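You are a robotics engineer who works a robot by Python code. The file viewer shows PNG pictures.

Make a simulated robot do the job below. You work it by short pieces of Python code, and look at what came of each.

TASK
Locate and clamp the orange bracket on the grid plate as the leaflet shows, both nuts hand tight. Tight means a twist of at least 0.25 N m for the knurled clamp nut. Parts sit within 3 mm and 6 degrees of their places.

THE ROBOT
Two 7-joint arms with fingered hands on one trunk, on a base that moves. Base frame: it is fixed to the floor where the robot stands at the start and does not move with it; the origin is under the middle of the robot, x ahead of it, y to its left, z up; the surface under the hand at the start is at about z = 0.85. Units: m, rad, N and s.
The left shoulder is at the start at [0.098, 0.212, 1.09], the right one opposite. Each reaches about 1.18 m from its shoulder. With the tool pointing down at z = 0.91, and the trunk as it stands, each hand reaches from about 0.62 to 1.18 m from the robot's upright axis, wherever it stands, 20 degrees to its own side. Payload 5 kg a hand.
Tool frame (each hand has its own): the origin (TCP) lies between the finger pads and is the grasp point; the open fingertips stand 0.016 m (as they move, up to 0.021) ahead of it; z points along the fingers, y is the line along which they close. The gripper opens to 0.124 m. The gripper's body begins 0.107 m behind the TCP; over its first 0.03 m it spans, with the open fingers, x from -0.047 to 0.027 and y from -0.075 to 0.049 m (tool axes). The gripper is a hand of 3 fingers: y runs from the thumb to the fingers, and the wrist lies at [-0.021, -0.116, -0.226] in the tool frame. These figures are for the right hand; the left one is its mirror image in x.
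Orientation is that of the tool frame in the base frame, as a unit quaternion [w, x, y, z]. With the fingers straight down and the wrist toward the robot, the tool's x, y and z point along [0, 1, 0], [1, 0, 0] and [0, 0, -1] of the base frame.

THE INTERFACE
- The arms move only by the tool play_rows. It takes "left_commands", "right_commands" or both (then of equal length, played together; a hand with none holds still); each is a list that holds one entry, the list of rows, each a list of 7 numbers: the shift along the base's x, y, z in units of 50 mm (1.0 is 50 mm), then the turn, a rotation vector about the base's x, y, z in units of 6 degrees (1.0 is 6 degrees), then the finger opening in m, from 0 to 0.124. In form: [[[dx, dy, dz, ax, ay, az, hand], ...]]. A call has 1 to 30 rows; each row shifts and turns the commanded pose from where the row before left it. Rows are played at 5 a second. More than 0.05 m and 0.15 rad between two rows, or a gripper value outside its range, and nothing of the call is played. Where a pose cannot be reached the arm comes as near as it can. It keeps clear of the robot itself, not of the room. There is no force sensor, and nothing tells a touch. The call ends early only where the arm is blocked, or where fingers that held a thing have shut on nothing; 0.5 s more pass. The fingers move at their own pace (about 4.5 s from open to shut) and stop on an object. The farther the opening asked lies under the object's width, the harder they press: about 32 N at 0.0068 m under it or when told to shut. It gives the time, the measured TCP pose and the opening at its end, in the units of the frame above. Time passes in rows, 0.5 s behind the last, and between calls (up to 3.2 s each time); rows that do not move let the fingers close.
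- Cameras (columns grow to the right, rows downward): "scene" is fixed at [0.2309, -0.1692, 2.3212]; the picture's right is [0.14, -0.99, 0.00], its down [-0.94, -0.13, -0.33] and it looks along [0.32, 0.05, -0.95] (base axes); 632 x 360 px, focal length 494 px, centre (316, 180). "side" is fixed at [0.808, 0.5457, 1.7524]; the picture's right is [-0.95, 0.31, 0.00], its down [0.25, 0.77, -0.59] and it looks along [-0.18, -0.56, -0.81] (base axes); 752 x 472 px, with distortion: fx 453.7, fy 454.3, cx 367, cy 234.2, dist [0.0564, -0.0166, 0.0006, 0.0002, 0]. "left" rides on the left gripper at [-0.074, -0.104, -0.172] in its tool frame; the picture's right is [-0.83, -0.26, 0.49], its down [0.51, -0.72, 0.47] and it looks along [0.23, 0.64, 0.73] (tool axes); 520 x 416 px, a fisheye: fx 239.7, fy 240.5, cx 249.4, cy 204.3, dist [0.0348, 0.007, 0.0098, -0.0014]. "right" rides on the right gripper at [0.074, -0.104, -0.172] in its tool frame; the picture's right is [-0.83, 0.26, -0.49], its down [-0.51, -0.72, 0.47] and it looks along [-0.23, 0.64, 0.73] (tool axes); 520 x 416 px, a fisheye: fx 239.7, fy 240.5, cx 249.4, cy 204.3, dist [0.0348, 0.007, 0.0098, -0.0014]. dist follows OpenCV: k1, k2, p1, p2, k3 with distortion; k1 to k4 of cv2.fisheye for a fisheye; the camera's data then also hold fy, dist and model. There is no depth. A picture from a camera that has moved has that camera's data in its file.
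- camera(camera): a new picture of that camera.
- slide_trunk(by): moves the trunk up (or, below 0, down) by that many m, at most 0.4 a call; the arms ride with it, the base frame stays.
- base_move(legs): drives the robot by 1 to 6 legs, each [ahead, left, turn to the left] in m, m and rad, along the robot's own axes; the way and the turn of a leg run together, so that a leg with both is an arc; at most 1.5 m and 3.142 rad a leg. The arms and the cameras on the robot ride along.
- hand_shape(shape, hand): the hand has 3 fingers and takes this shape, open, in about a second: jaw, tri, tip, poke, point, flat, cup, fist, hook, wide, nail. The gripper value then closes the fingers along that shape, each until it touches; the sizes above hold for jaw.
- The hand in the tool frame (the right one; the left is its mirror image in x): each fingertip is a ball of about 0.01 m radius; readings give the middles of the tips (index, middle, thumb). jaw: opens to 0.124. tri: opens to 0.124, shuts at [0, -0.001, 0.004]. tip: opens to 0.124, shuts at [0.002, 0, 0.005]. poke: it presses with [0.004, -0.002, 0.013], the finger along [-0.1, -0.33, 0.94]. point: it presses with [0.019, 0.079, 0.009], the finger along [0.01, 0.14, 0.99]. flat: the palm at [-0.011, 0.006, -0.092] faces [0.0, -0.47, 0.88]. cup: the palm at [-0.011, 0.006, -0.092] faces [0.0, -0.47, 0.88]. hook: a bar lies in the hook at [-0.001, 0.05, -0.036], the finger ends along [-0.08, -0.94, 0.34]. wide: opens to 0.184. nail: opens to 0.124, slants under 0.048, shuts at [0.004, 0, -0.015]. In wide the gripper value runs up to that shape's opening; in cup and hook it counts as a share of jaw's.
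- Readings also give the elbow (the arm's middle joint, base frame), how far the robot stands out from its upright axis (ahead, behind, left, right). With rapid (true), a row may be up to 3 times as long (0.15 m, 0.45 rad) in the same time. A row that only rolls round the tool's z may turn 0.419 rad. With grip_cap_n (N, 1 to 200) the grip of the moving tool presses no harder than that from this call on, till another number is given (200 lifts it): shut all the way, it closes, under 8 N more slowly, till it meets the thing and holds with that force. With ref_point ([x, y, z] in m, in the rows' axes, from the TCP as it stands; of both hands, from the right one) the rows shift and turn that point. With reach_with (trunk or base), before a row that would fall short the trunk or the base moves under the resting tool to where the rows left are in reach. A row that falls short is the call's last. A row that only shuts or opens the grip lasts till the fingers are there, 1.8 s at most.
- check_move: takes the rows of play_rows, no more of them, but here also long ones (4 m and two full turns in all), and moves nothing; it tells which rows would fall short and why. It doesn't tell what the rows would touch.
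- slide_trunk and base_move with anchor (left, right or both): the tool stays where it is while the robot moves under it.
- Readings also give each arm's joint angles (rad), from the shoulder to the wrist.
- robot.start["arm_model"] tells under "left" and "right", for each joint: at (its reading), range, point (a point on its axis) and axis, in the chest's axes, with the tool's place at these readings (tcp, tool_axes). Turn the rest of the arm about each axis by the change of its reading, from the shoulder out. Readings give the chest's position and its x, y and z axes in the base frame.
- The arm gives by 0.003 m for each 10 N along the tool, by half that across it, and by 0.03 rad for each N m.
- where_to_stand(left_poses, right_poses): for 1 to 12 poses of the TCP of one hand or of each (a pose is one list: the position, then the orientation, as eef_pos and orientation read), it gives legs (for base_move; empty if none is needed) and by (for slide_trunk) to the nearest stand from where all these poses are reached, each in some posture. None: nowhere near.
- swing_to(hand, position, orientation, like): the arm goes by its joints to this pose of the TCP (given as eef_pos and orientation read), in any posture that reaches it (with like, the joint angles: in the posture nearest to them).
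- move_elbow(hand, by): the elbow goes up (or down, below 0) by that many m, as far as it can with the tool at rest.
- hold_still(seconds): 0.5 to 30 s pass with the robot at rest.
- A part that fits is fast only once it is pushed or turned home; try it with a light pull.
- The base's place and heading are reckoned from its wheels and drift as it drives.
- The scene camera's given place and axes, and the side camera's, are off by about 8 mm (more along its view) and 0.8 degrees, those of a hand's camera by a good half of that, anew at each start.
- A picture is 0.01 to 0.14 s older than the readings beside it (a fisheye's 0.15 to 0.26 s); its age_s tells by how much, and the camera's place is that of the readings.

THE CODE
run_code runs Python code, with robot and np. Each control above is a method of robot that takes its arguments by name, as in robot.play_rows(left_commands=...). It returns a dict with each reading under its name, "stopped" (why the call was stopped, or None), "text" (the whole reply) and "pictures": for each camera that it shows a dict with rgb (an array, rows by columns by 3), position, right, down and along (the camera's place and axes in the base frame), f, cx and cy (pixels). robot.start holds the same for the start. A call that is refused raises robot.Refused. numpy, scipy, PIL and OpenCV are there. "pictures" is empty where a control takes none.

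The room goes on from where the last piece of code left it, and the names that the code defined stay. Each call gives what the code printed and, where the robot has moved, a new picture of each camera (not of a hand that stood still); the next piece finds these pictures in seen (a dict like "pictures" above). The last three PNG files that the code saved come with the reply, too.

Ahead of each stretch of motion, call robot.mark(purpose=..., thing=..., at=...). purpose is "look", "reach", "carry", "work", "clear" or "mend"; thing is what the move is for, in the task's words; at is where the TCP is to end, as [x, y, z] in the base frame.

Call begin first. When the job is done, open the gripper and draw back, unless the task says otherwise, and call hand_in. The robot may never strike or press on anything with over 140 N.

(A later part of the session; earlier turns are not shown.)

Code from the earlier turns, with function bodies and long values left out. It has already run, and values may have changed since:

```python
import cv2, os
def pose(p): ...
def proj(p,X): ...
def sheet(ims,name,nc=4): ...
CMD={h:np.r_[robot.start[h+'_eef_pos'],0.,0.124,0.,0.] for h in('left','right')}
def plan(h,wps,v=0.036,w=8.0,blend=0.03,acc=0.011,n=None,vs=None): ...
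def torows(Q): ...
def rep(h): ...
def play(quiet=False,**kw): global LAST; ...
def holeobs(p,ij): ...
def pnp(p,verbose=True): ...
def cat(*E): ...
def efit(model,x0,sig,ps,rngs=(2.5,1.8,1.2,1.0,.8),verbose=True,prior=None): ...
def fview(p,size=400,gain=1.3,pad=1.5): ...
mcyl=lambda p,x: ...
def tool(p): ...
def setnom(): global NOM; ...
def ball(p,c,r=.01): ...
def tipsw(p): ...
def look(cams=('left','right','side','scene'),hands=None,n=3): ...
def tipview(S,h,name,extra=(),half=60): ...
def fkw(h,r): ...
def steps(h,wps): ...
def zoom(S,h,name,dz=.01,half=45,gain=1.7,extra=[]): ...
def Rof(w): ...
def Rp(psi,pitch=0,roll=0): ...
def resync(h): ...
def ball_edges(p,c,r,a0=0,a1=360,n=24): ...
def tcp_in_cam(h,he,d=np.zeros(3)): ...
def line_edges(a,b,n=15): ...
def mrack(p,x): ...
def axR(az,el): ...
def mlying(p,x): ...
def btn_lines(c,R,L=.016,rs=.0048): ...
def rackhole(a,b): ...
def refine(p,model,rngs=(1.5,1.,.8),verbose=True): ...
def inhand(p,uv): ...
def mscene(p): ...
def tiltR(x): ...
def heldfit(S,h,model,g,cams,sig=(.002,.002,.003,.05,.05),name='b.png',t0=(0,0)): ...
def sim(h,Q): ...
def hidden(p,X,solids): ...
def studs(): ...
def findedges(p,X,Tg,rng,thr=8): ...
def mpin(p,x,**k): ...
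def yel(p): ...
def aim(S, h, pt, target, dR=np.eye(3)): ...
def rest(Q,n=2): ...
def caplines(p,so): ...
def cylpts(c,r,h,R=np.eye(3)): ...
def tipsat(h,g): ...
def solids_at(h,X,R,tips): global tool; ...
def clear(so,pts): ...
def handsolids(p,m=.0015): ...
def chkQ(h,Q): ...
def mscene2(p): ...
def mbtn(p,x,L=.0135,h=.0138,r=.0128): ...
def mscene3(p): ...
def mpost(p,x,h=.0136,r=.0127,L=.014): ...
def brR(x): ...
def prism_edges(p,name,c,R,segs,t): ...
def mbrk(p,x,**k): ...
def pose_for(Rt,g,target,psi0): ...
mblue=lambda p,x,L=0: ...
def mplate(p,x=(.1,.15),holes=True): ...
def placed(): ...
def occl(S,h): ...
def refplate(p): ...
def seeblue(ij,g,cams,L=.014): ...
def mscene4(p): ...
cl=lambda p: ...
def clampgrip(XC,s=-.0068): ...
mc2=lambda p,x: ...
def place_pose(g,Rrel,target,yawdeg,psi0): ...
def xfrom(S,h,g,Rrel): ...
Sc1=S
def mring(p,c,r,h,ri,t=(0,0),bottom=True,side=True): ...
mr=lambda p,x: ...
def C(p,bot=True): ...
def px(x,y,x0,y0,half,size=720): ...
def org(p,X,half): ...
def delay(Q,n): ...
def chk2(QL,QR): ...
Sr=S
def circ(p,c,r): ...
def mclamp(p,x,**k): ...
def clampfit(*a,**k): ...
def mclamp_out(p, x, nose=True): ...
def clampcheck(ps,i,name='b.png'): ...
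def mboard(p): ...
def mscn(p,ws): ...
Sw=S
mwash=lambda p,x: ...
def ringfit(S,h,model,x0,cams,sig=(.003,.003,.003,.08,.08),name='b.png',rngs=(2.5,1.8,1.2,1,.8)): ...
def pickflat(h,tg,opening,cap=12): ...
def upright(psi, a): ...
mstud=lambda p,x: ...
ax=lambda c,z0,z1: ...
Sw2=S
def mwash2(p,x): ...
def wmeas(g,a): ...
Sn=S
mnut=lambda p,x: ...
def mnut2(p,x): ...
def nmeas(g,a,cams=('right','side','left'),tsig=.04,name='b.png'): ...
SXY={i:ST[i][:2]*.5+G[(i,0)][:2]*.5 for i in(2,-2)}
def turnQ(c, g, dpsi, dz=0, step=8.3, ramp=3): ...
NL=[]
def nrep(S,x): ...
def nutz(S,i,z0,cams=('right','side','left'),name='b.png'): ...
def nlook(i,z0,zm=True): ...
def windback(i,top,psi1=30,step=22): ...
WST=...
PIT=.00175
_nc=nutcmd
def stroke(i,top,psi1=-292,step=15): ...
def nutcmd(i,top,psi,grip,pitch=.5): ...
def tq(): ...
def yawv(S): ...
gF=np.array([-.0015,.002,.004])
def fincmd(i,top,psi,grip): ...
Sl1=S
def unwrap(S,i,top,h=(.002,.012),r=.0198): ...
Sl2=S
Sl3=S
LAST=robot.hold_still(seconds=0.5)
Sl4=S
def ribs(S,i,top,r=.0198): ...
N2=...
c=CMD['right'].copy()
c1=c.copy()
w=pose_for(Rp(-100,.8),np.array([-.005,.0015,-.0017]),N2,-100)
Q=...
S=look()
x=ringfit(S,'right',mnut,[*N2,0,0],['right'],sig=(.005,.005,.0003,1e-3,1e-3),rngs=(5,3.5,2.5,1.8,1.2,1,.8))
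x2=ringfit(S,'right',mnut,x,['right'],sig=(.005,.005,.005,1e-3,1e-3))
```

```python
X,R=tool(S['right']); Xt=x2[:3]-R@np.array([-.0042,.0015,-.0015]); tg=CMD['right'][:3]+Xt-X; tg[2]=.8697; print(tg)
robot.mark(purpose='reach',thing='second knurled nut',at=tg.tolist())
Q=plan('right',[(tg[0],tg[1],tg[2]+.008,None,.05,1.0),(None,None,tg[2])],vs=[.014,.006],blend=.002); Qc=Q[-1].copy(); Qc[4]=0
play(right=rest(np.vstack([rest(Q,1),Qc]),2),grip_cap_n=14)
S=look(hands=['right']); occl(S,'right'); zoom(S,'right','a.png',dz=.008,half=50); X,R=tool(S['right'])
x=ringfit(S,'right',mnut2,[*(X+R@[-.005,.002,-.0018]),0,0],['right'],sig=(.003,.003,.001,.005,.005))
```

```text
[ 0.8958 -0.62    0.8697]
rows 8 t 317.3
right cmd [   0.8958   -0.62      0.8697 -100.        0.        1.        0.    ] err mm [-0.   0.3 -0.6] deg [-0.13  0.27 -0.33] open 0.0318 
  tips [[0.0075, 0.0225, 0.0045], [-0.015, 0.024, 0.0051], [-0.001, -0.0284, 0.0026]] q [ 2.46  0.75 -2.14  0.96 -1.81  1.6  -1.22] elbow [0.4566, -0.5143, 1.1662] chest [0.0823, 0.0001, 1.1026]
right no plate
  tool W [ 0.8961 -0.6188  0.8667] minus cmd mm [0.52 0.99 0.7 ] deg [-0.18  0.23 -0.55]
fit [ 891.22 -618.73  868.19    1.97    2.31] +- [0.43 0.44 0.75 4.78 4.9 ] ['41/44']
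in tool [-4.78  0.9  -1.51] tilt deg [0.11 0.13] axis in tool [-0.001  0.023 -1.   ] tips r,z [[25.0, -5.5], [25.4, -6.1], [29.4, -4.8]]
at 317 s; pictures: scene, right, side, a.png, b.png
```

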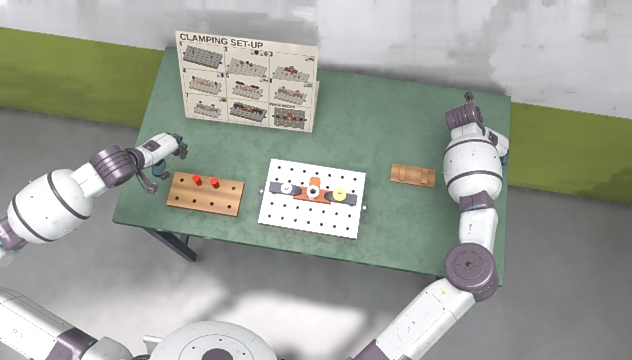

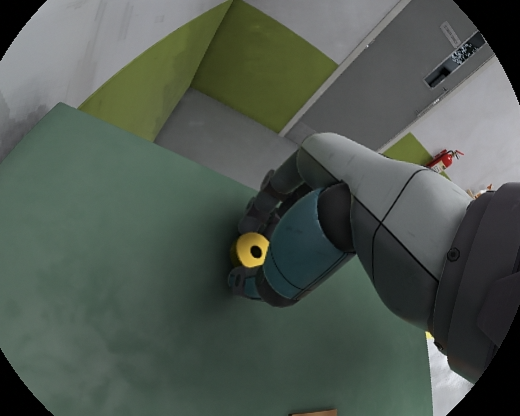

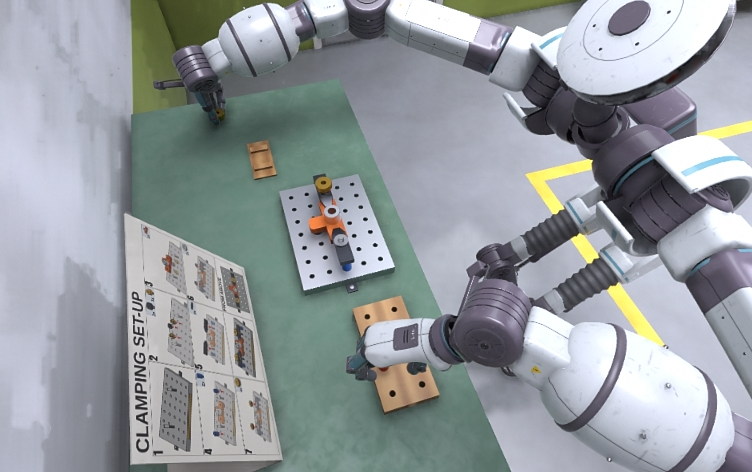

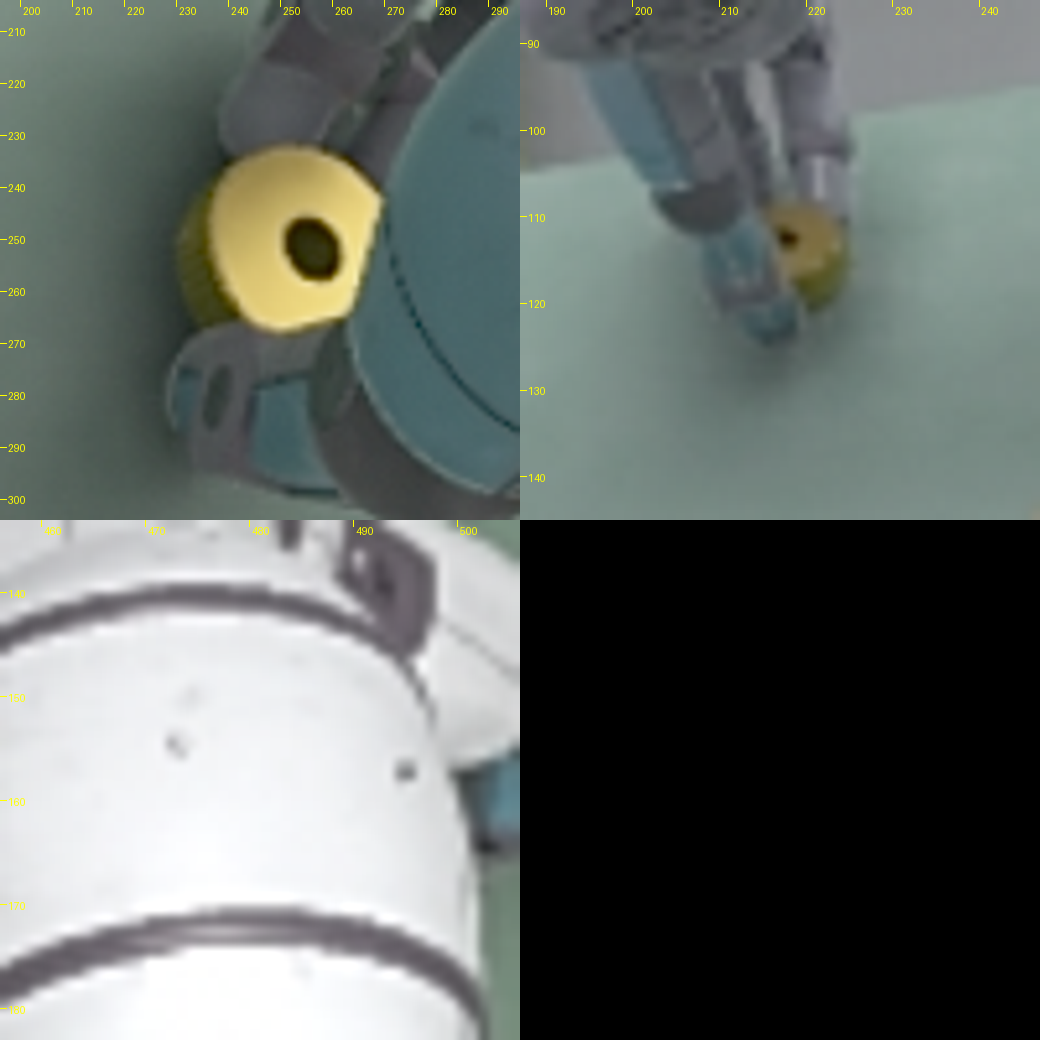

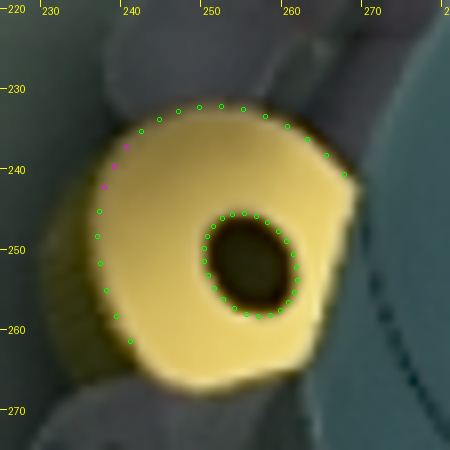

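```python
gN=R.T@(x[:3]-X); aN=np.array([-.005,.023,-1.])
w=pose_for(Rp(32,.9),gN+[-.0004,0,0],[*SXY[2],0.9595],32); w[0]-=.0003; w[1]-=.0010; print(w)
robot.mark(purpose='carry',thing='second knurled nut',at=[float(w[0]),float(w[1]),0.954])
Q=plan('right',[(0.887,-0.60,0.965,-95),(w[0]+.008,w[1]-.02,0.992,29,None,.9),w],v=.035,acc=.009,blend=[(.05,.06),(.06,.025)])
ok=chkQ('right',Q)
T=turnQ(Q[-1],gN,-336,-.012,step=21,ramp=0); r=robot.check_move(right_commands=[torows(np.vstack([Q[[0,5,10,15,20]],T]))]); print(r['text'],len(T)+4)
if ok:
    play(right=rest(Q,2)); print(LAST["right joints allow a turn about the tool's z of"])
    S,x,gN,aN=nmeas(gN,aN); zoom(S,'right','a.png',dz=.012,half=50); print(SXY[2]); NL.clear(); nrep(S,x)
```

```text
[np.float64(0.6768481290767855), np.float64(-0.022569650339231022), np.float64(0.9617237949435851), np.float64(31.999999999999993), None, np.float64(0.8999999999999949), np.float64(-3.1805546814635168e-15)]
every row is in reach
right fingertips at the last pose, as now bent (base frame): [[0.693, -0.004, 0.958], [0.706, -0.023, 0.957], [0.654, -0.037, 0.958]]
right hand would fall short: row 21 (row 21: joint 1, 7 at its end (1 is at the shoulder); short by 0.001 m and 0.122 rad; another posture of the arm reaches the last pose; with reach_with the robot looks for a place from which the rows are in reach)
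right fingertips at the last pose, as now bent (base frame): [[0.683, -0.001, 0.946], [0.702, -0.013, 0.945], [0.66, -0.047, 0.946]] 21
rows 28 t 323.1
right cmd [ 0.6768 -0.0226  0.9617 32.      0.      0.9    -0.    ] err mm [ 2.  -1.2  0.3] deg [-0.06 -0.38 -0.06] open 0.0318 
  tips [[0.0075, 0.0225, 0.0045], [-0.0159, 0.0243, 0.0052], [-0.0007, -0.0273, 0.0025]] q [ 2.57  0.78 -1.78  2.13 -1.84  1.03 -2.21] elbow [0.4387, -0.5216, 1.2203] chest [0.0825, 0.0001, 1.1026]
[5.585, -0.524]
right holes 11 / 11 rad 5.83 med px 0.038 d mm [-1.22  2.   -3.36] mrad [-0.5  6.4  7.6]
  tool W [ 0.6761 -0.0217  0.9583] minus cmd mm [-0.39  0.74  0.33] deg [ 0.08 -0.64 -0.7 ]
fit [679.3  -25.65 959.72  30.41  17.6 ] +- [0.12 0.09 0.13 8.7  9.81] ['40/43', '34/64', '45/64']
in tool [-5.09  0.72 -1.37] tilt deg [1.74 1.01] axis in tool [-0.04   0.025 -0.999] tips r,z [[25.2, -5.8], [26.2, -5.5], [28.2, -4.7]]
[ 0.6802 -0.0253]
t,psi,cmdz,nut top,err xyz,yaw err vis,read
[[323.1   32.   961.72 959.72  -0.39   0.74   0.33  -0.7   -0.06]]
at 323 s; pictures: scene, right, side, b.png, a.png
```

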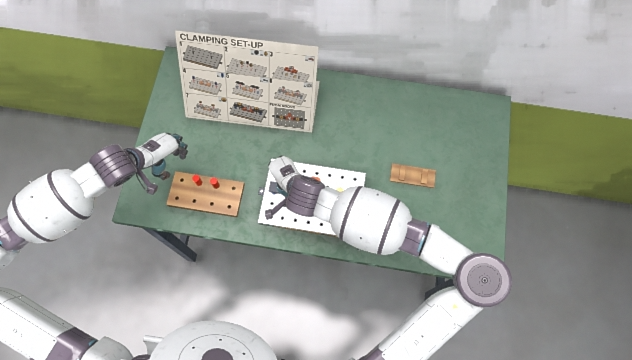

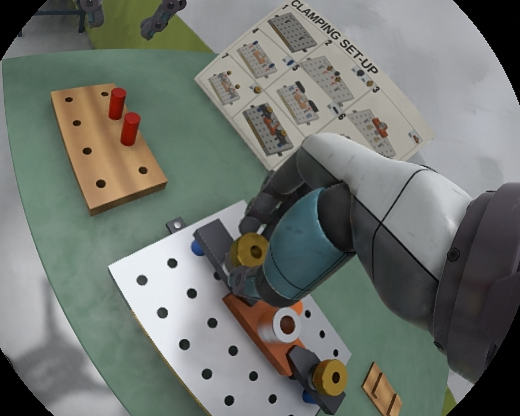

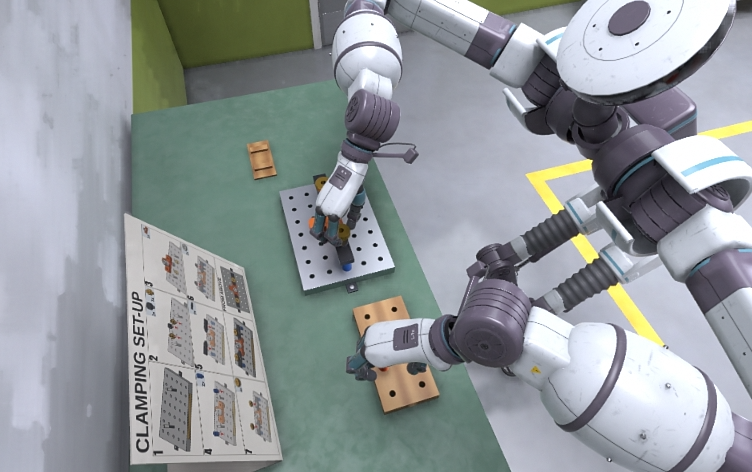

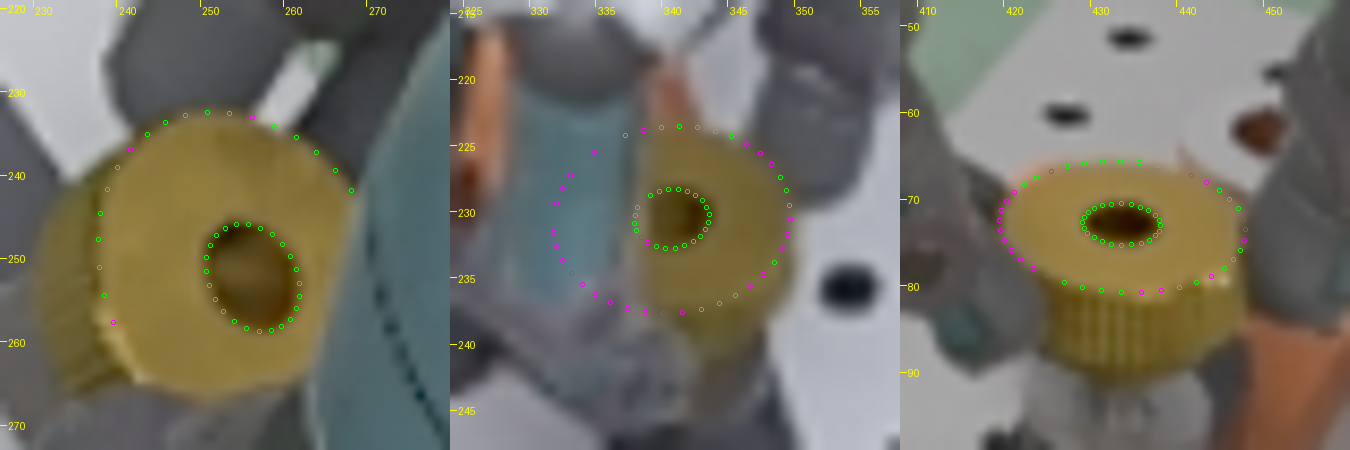

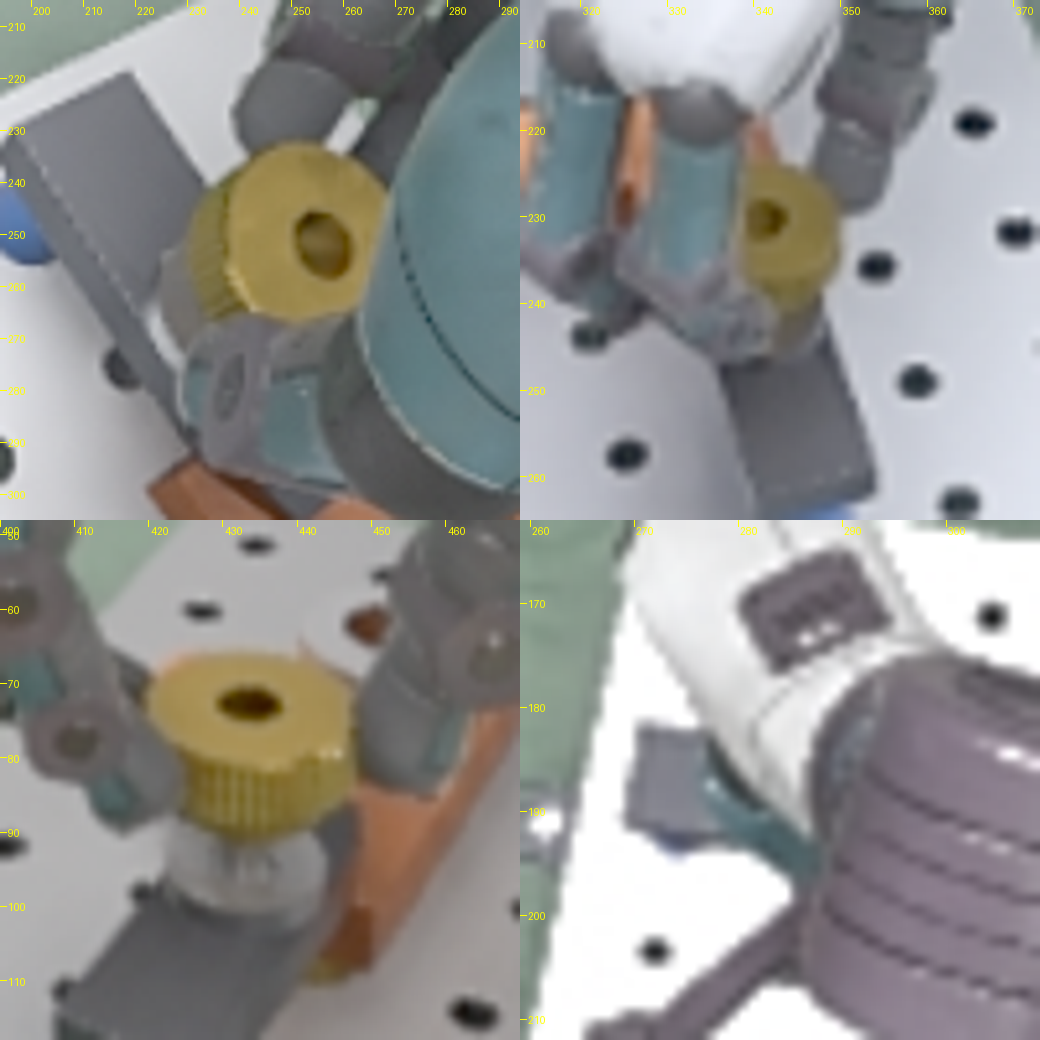

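```python
t_=x[3:5]-[.02,.004]
w=aim(S,'right',x[:3]-.015*tiltR(t_)[:,2],[*SXY[2],0.9565-.015],tiltR(-.5*t_)); print(w)
play(right=rest(steps('right',[w,(None,None,w[2]-.002),(None,None,w[2]-.004),(None,None,w[2]-.006)]),2))
S,x,gN,aN=nmeas(gN,aN); zoom(S,'right','a.png',dz=.012,half=50); nrep(S,x)
```

```text
[np.float64(0.6779114712134948), np.float64(-0.022331312065764115), np.float64(0.9584603009920849), np.float64(32.00790868007708), None, np.float64(1.072278124635986), np.float64(-0.4595228397918667)]
rows 6 t 324.3
right cmd [ 0.6779 -0.0223  0.9525 32.0079  0.      1.0723 -0.4595] err mm [-0.4 -0.7  0.3] deg [-0.2  -0.54 -0.06] open 0.0313 
  tips [[0.0091, 0.0229, 0.0039], [-0.0157, 0.0226, 0.0055], [-0.0002, -0.0279, 0.0026]] q [ 2.56  0.77 -1.79  2.14 -1.87  1.03 -2.2 ] elbow [0.4445, -0.5192, 1.2156] chest [0.0822, 0.0001, 1.1026]
right holes 8 / 8 rad 5.86 med px 0.048 d mm [-0.52  1.1  -3.66] mrad [3.3 3.6 0.5]
  tool W [ 0.6774 -0.0215  0.9501] minus cmd mm [-0.17  0.64  1.36] deg [ 0.01 -0.79 -0.16]
fit [680.3  -25.41 951.74  12.96  14.04] +- [0.13 0.1  0.14 9.07 7.16] ['38/43', '34/64', '48/64']
in tool [-4.88  0.5  -1.58] tilt deg [0.74 0.8 ] axis in tool [-0.034  0.036 -0.999] tips r,z [[26.5, -5.1], [24.9, -5.9], [28.6, -5.3]]
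t,psi,cmdz,nut top,err xyz,yaw err vis,read
[[323.1   32.   961.72 959.72  -0.39   0.74   0.33  -0.7   -0.06]
 [324.3   32.01 952.46 951.74  -0.17   0.64   1.36  -0.16  -0.06]]
at 324 s; pictures: scene, right, side, b.png, a.png
```

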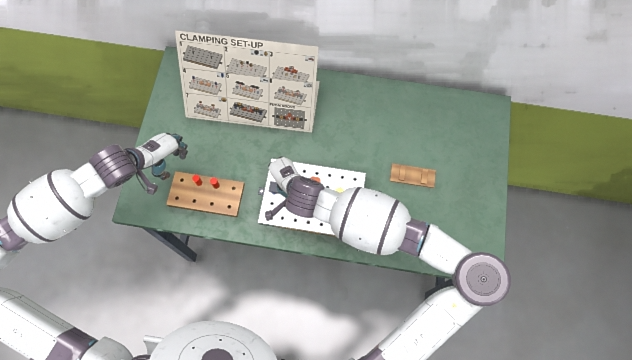

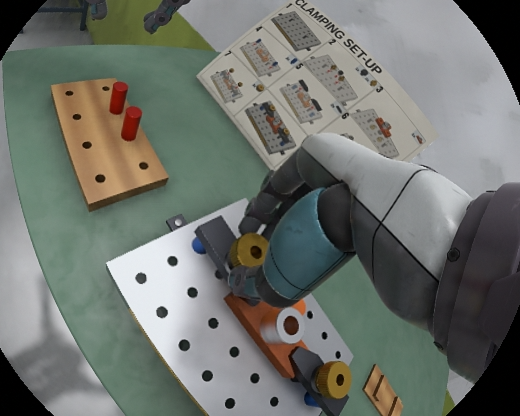

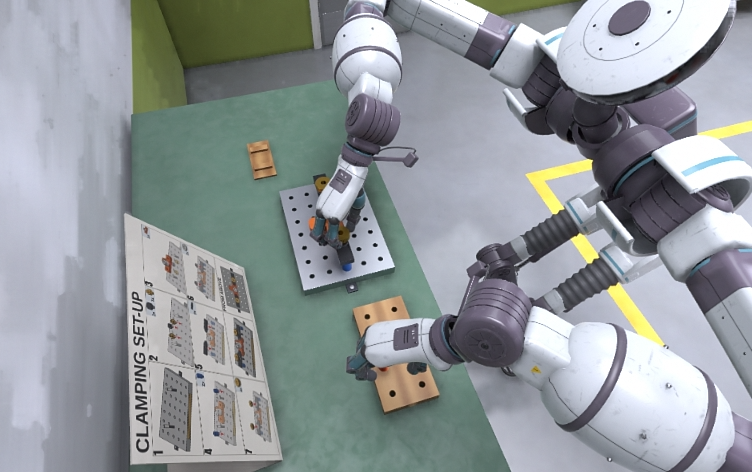

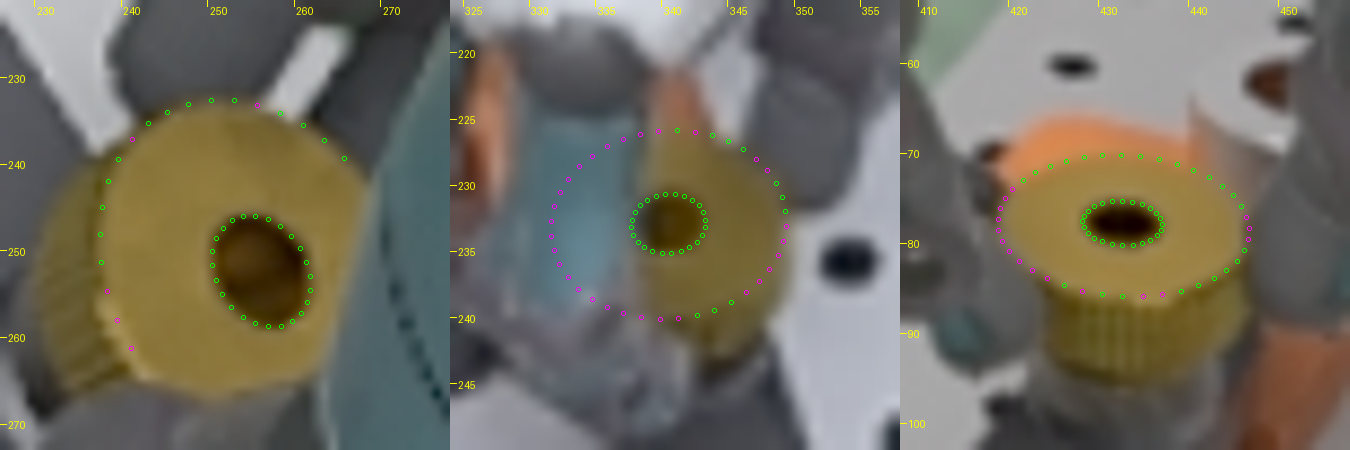

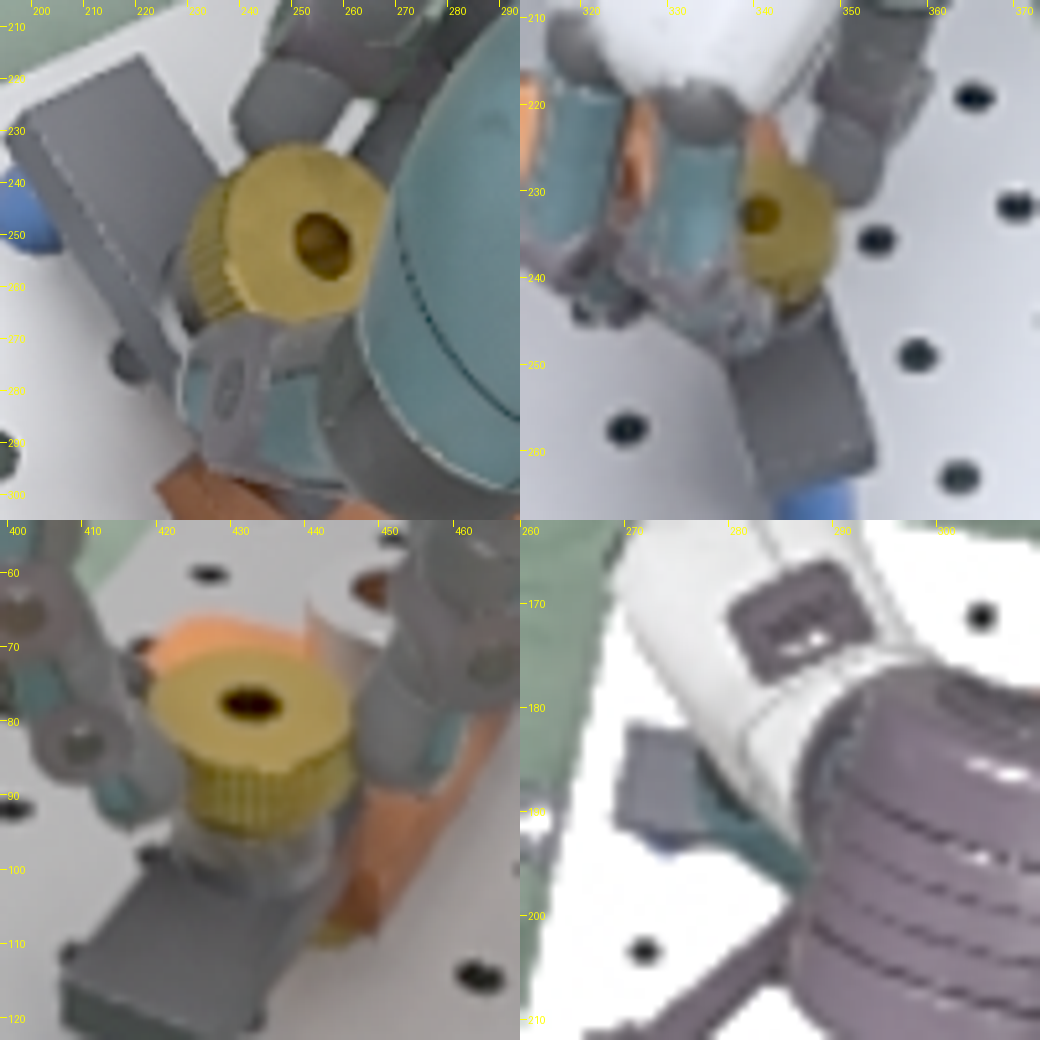

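```python
robot.mark(purpose='work',thing='second knurled nut',at=[0.680,-0.025,0.947])
top=x[2]; SXY[2]=np.array([.68027,-.02535])
Q=turnQ(CMD['right'].copy(),np.array([-.0046,.0008,.004]),-314,-PIT*314/360,step=14); top-=PIT*314/360
f=np.clip(np.arange(len(Q))/6,0,1); Q[:,0]-=.0005*f; Q[:,6]*=(1-f)
r=play(right=rest(Q,1)); tq()
S,x=nlook(2,top); print('expected',top)
```

```text
rows 27 t 329.9
right cmd [   0.6759   -0.0257    0.9509 -281.9921    0.        1.0723   -0.    ] err mm [ 0.2 -0.7  0.8] deg [ 0.19 -0.02 -0.3 ] open 0.0309 
  tips [[0.0087, 0.0229, 0.0047], [-0.0154, 0.024, 0.0049], [-0.0002, -0.0274, 0.0031]] q [ 2.75  0.72 -2.09  1.93 -0.93  0.69  2.67] elbow [0.431, -0.5061, 1.2736] chest [0.0823, -0.0008, 1.1014]
psi -282.0 yaw lag -0.3 tips [[8.7, 22.9, 4.7], [-15.4, 24.0, 4.9], [-0.2, -27.4, 3.1]] open 0.0309
right holes 11 / 11 rad 5.82 med px 0.047 d mm [-0.07 -2.52 -3.67] mrad [ 19.9  -8.4 -24.2]
  tool W [ 0.6751 -0.0256  0.9485] minus cmd mm [-0.38 -0.04  1.27] deg [ 0.55 -0.44  1.6 ]
fit [680.23 -25.48 950.19  -0.85  -0.52] +- [0.1  0.1  0.15 3.83 3.93] ['39/43', '0/64', '16/64']
in tool [-5.    1.03 -1.68]
t,psi,cmdz,nut top,err xyz,yaw err vis,read
[[ 323.1    32.    961.72  959.72   -0.39    0.74    0.33   -0.7    -0.06]
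 [ 324.3    32.01  952.46  951.74   -0.17    0.64    1.36   -0.16   -0.06]
 [ 329.9  -281.99  950.93  950.19   -0.38   -0.04    1.27    1.6    -0.3 ]]
expected 0.9502125669654827
at 330 s; pictures: scene, right, side, b.png, a.png
```

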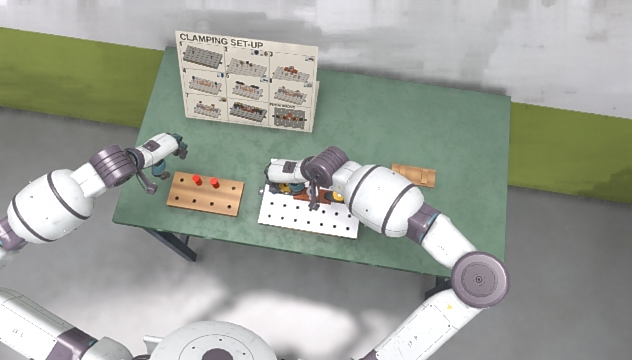

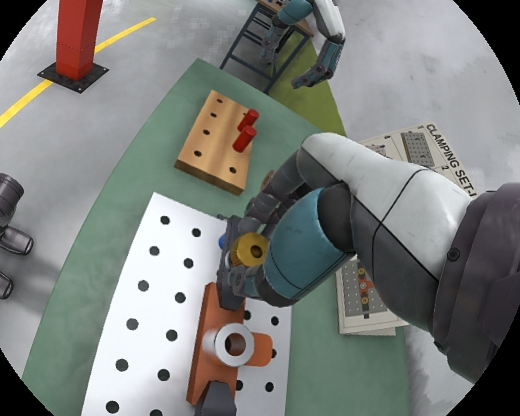

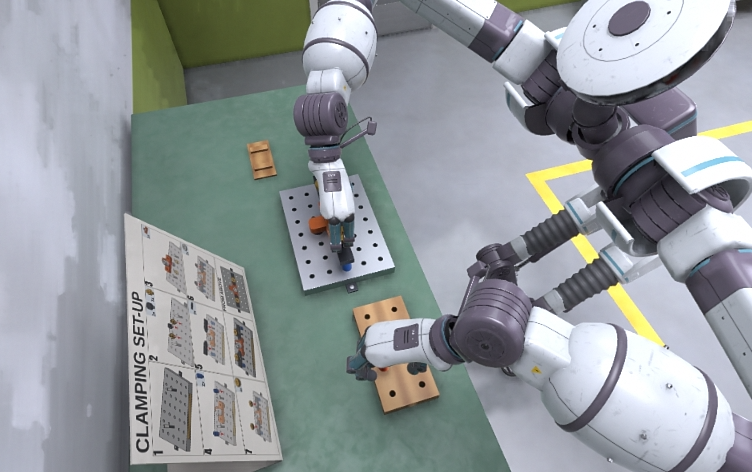

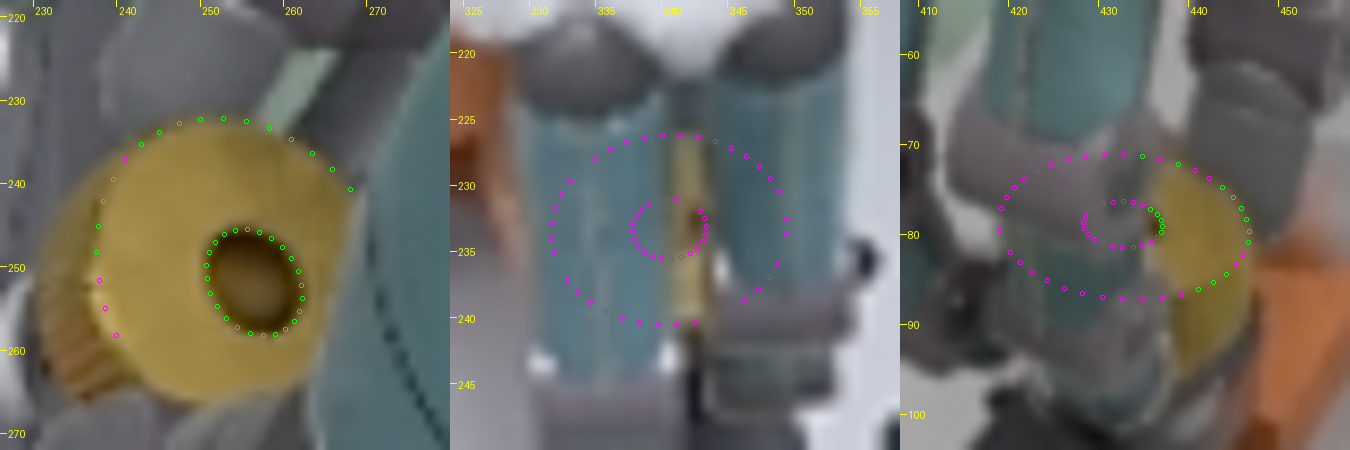

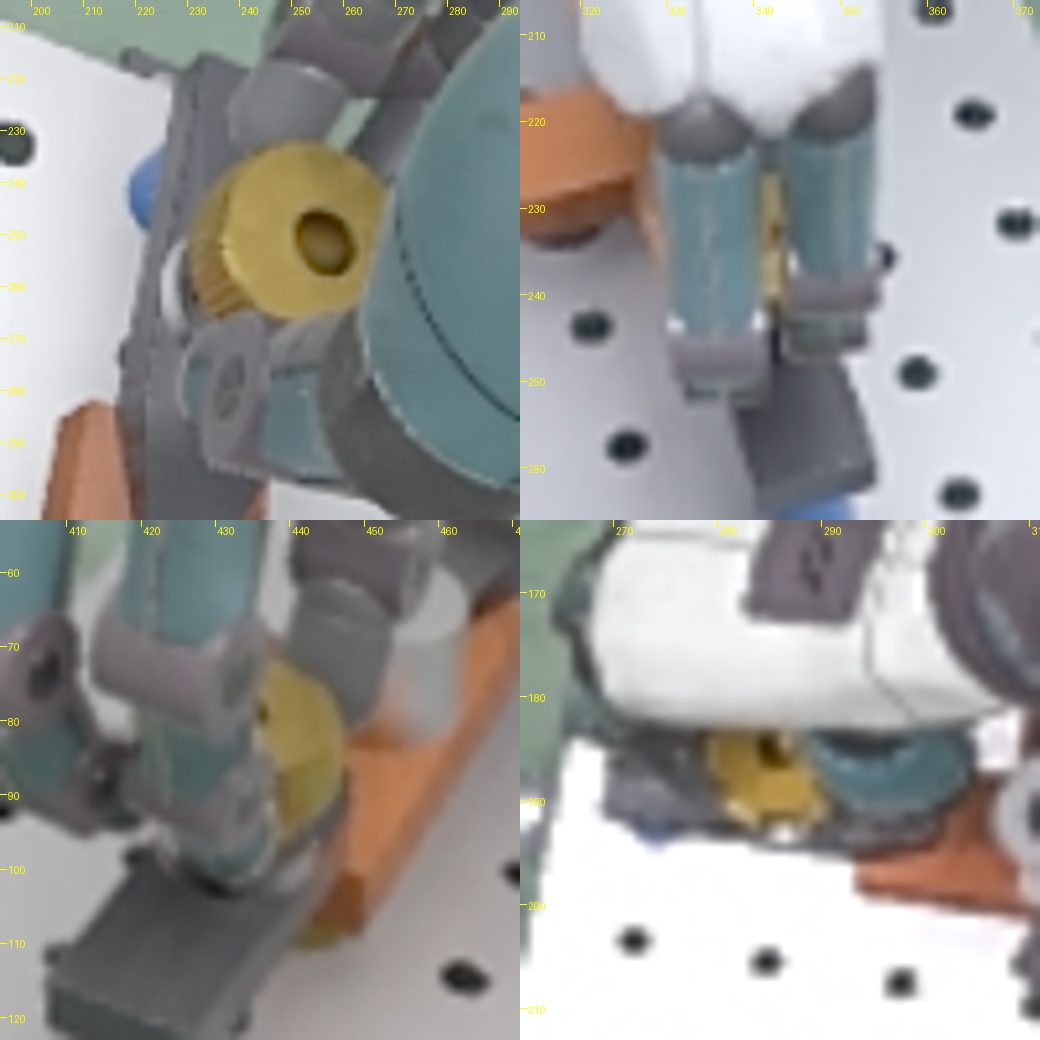

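```python
gT=np.array([-.0045,.002,.004]); top=.9502
def nutcmd(i,top,psi,grip,pitch=.5):
    c=_nc(i,top,psi,grip,pitch); c[:2]+=[.0005,.0003]; return c
for k in range(3):
    r=play(right=rest(windback(2,top,42,WST),1),quiet=True)
    if r['stopped']: break
    S,x=nlook(2,top); print('expected',top)
    if abs(x[2]-top)>.0005: break
    Q,top=stroke(2,top,-282); r=play(right=Q,grip_cap_n=14,quiet=True); tq()
    if r['stopped']: break
S,x=nlook(2,top); print('expected',top)
```

```text
right holes 11 / 11 rad 5.82 med px 0.044 d mm [-0.42  1.32 -1.53] mrad [ 2.3  5.4 -3. ]
  tool W [ 0.6757 -0.023   0.9484] minus cmd mm [0.18 0.95 0.4 ] deg [ 0.16 -0.89 -0.43]
fit [680.23 -25.41 950.18   2.5    3.56] +- [0.1  0.08 0.11 3.58 3.8 ] ['39/44', '29/64', '59/64']
in tool [-4.8   1.82 -1.72]
t,psi,cmdz,nut top,err xyz,yaw err vis,read
[[ 323.1    32.    961.72  959.72   -0.39    0.74    0.33   -0.7    -0.06]
 [ 324.3    32.01  952.46  951.74   -0.17    0.64    1.36   -0.16   -0.06]
 [ 329.9  -281.99  950.93  950.19   -0.38   -0.04    1.27    1.6    -0.3 ]
 [ 335.8    42.    951.73  950.18    0.18    0.95    0.4    -0.43   -0.52]]
expected 0.9502
psi -282.0 yaw lag -0.18 tips [[8.5, 24.0, 4.9], [-15.8, 24.6, 4.8], [-0.4, -25.6, 3.2]] open 0.0306
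right holes 11 / 11 rad 5.83 med px 0.049 d mm [-0.38  2.88 -3.39] mrad [-4.5 11.2  2.7]
  tool W [ 0.6762 -0.0239  0.9457] minus cmd mm [ 0.61  0.02 -0.66] deg [-0.11 -1.02 -0.82]
fit [680.48 -25.38 948.49   1.53   2.97] +- [0.09 0.08 0.11 3.55 3.59] ['40/44', '20/64', '59/64']
in tool [-3.96  2.36 -2.65]
t,psi,cmdz,nut top,err xyz,yaw err vis,read
[[ 323.1    32.    961.72  959.72   -0.39    0.74    0.33   -0.7    -0.06]
 [ 324.3    32.01  952.46  951.74   -0.17    0.64    1.36   -0.16   -0.06]
 [ 329.9  -281.99  950.93  950.19   -0.38   -0.04    1.27    1.6    -0.3 ]
 [ 335.8    42.    951.73  950.18    0.18    0.95    0.4    -0.43   -0.52]
 [ 348.2    42.    950.15  948.49    0.61    0.02   -0.66   -0.82   -0.26]]
expected 0.948625
psi -282.0 yaw lag -0.06 tips [[9.5, 25.0, 5.5], [-15.4, 25.1, 5.4], [1.8, -26.0, 3.2]] open 0.0317
right holes 11 / 11 rad 5.86 med px 0.034 d mm [-0.78  3.59 -2.82] mrad [-2.5 11.9  2.4]
  tool W [ 0.6762 -0.0237  0.9444] minus cmd mm [ 0.61  0.29 -0.42] deg [ 0.04 -0.92 -0.77]
fit [680.43 -25.45 946.93   2.3    2.08] +- [0.1  0.09 0.11 3.56 3.68] ['32/44', '27/64', '59/64']
in tool [-4.17  2.1  -2.43]
t,psi,cmdz,nut top,err xyz,yaw err vis,read
[[ 323.1    32.    961.72  959.72   -0.39    0.74    0.33   -0.7    -0.06]
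 [ 324.3    32.01  952.46  951.74   -0.17    0.64    1.36   -0.16   -0.06]
 [ 329.9  -281.99  950.93  950.19   -0.38   -0.04    1.27    1.6    -0.3 ]
 [ 335.8    42.    951.73  950.18    0.18    0.95    0.4    -0.43   -0.52]
 [ 348.2    42.    950.15  948.49    0.61    0.02   -0.66   -0.82   -0.26]
 [ 360.5    42.    948.58  946.93    0.61    0.29   -0.42   -0.77   -0.16]]
expected 0.9470500000000001
psi -282.0 yaw lag -0.4 tips [[10.1, 23.9, 5.0], [-16.3, 25.7, 4.0], [1.1, -24.6, 3.3]] open 0.0317
right holes 11 / 11 rad 5.81 med px 0.069 d mm [ 3.07 -5.55 -2.84] mrad [ 29.4 -21.4 -33.7]
  tool W [ 0.6753 -0.0274  0.9418] minus cmd mm [ 0.06 -0.42 -1.47] deg [ 0.61 -0.05  2.47]
fit [680.18 -25.49 945.39   0.39  -0.85] +- [0.08 0.09 0.14 3.67 3.83] ['41/44', '0/64', '13/64']
in tool [-4.49  2.78 -3.55]
t,psi,cmdz,nut top,err xyz,yaw err vis,read
[[ 323.1    32.    961.72  959.72   -0.39    0.74    0.33   -0.7    -0.06]
 [ 324.3    32.01  952.46  951.74   -0.17    0.64    1.36   -0.16   -0.06]
 [ 329.9  -281.99  950.93  950.19   -0.38   -0.04    1.27    1.6    -0.3 ]
 [ 335.8    42.    951.73  950.18    0.18    0.95    0.4    -0.43   -0.52]
 [ 348.2    42.    950.15  948.49    0.61    0.02   -0.66   -0.82   -0.26]
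 [ 360.5    42.    948.58  946.93    0.61    0.29   -0.42   -0.77   -0.16]
 [ 366.9  -282.    947.    945.39    0.06   -0.42   -1.47    2.47   -0.4 ]]
expected 0.9454750000000001
at 367 s; pictures: scene, right, side, b.png, a.png
```

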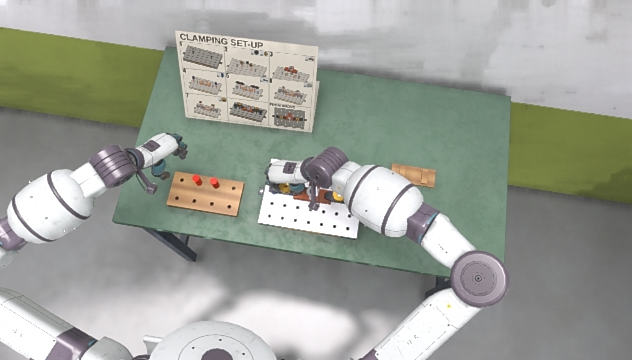

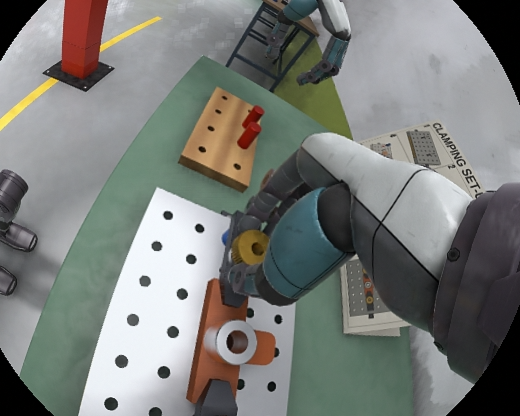

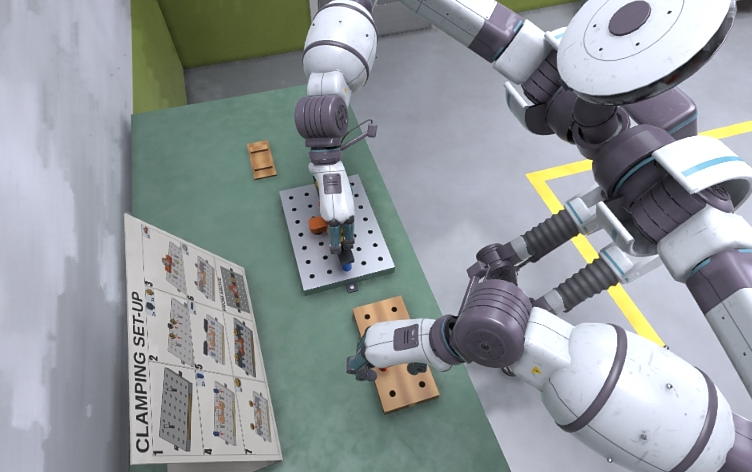

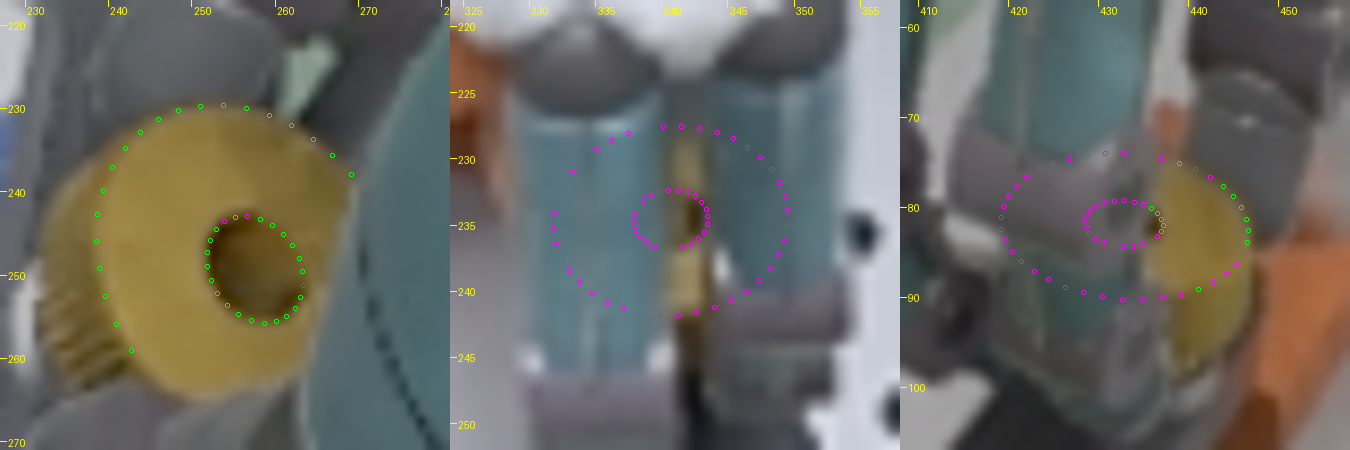

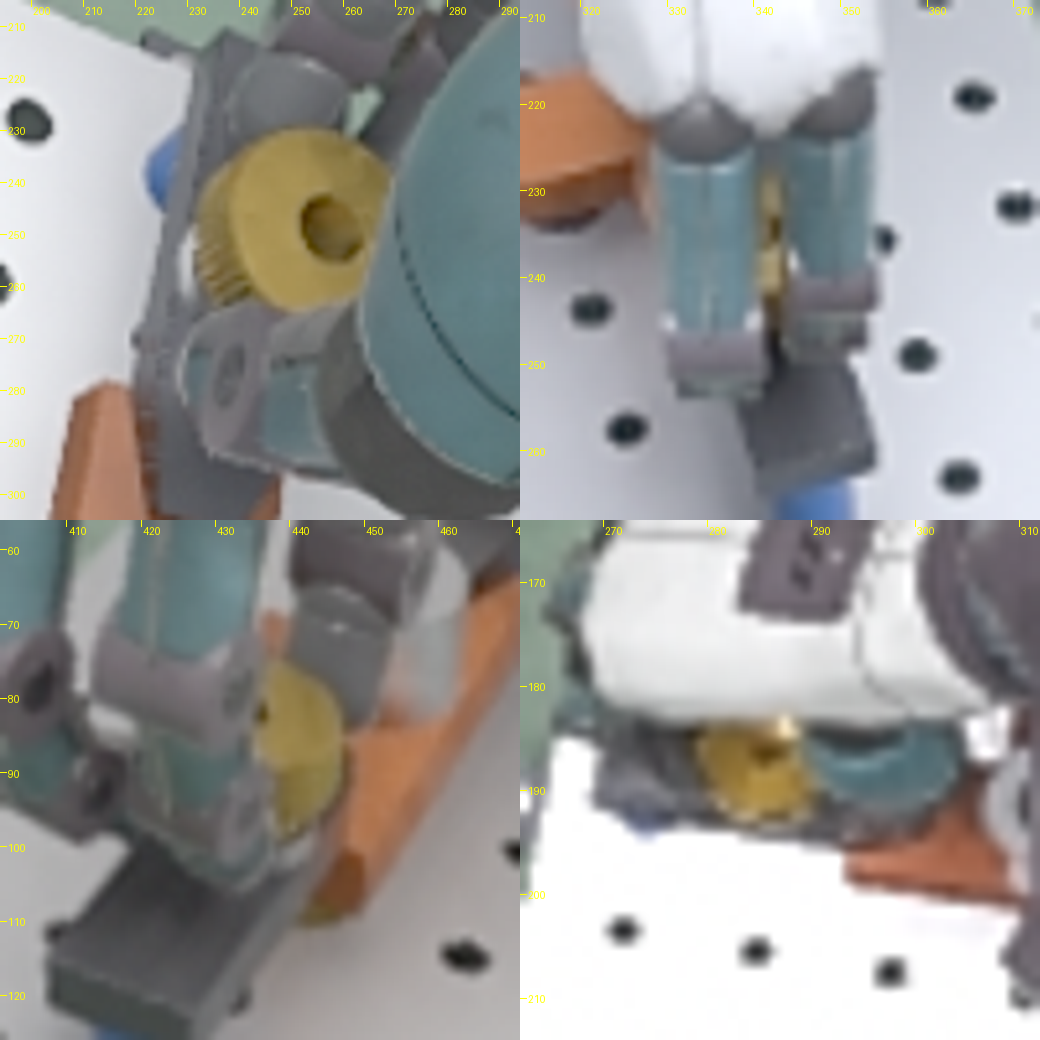

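```python
gT=gF.copy(); top=.9454
r=play(right=rest(windback(2,top+.0008,20,WST),1),quiet=True)
S,x=nlook(2,top,False)
Q,top=stroke(2,top,-175,step=13); r=play(right=rest(Q,2),grip_cap_n=32,quiet=True); lag=tq()
S,x=nlook(2,top); ribs(S,2,top); print('expected',top)
```

```text
right holes 14 / 14 rad 5.82 med px 0.067 d mm [-1.    3.24 -3.08] mrad [-1.1  9.1 -0.8]
  tool W [ 0.6779 -0.0253  0.9421] minus cmd mm [ 0.27 -0.09 -1.92] deg [-0.53 -0.71 -0.68]
fit [680.33 -25.28 945.4   -0.78   0.58] +- [0.09 0.08 0.12 3.57 3.64] ['36/46', '52/64', '54/64']
in tool [-0.8   2.35 -3.29]
t,psi,cmdz,nut top,err xyz,yaw err vis,read
[[ 323.1    32.    961.72  959.72   -0.39    0.74    0.33   -0.7    -0.06]
 [ 324.3    32.01  952.46  951.74   -0.17    0.64    1.36   -0.16   -0.06]
 [ 329.9  -281.99  950.93  950.19   -0.38   -0.04    1.27    1.6    -0.3 ]
 [ 335.8    42.    951.73  950.18    0.18    0.95    0.4    -0.43   -0.52]
 [ 348.2    42.    950.15  948.49    0.61    0.02   -0.66   -0.82   -0.26]
 [ 360.5    42.    948.58  946.93    0.61    0.29   -0.42   -0.77   -0.16]
 [ 366.9  -282.    947.    945.39    0.06   -0.42   -1.47    2.47   -0.4 ]
 [ 372.5    20.    947.73  945.4     0.27   -0.09   -1.92   -0.68   -0.46]]
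psi -175.0 yaw lag -0.38 tips [[8.9, 25.4, 4.9], [-16.0, 24.3, 4.1], [-2.0, -25.4, 2.8]] open 0.0281
right holes 10 / 10 rad 5.8 med px 0.099 d mm [ 2.31 -0.51 -1.15] mrad [ 2.5 -0.2  0.7]
  tool W [ 0.683  -0.0276  0.9419] minus cmd mm [ 0.78 -0.36 -1.17] deg [-0.24  0.52 -0.26]
fit [680.14 -25.31 944.54   1.97   0.9 ] +- [0.08 0.07 0.09 3.6  3.7 ] ['32/45', '51/64', '45/64']
in tool [-2.54  2.72 -2.63]
t,psi,cmdz,nut top,err xyz,yaw err vis,read
[[ 324.3    32.01  952.46  951.74   -0.17    0.64    1.36   -0.16   -0.06]
 [ 329.9  -281.99  950.93  950.19   -0.38   -0.04    1.27    1.6    -0.3 ]
 [ 335.8    42.    951.73  950.18    0.18    0.95    0.4    -0.43   -0.52]
 [ 348.2    42.    950.15  948.49    0.61    0.02   -0.66   -0.82   -0.26]
 [ 360.5    42.    948.58  946.93    0.61    0.29   -0.42   -0.77   -0.16]
 [ 366.9  -282.    947.    945.39    0.06   -0.42   -1.47    2.47   -0.4 ]
 [ 372.5    20.    947.73  945.4     0.27   -0.09   -1.92   -0.68   -0.46]
 [ 377.7  -175.    946.78  944.54    0.78   -0.36   -1.17   -0.26   -0.38]]
{48: (np.float64(2.19), np.float64(4.07)), 52: (np.float64(1.54), np.float64(1.47)), 54: (np.float64(1.28), np.float64(0.35)), 56: (np.float64(1.07), np.float64(5.72)), 60: (np.float64(0.77), np.float64(3.27))}
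expected 0.9444520833333333
at 378 s; pictures: scene, right, side, b.png, a.png
```

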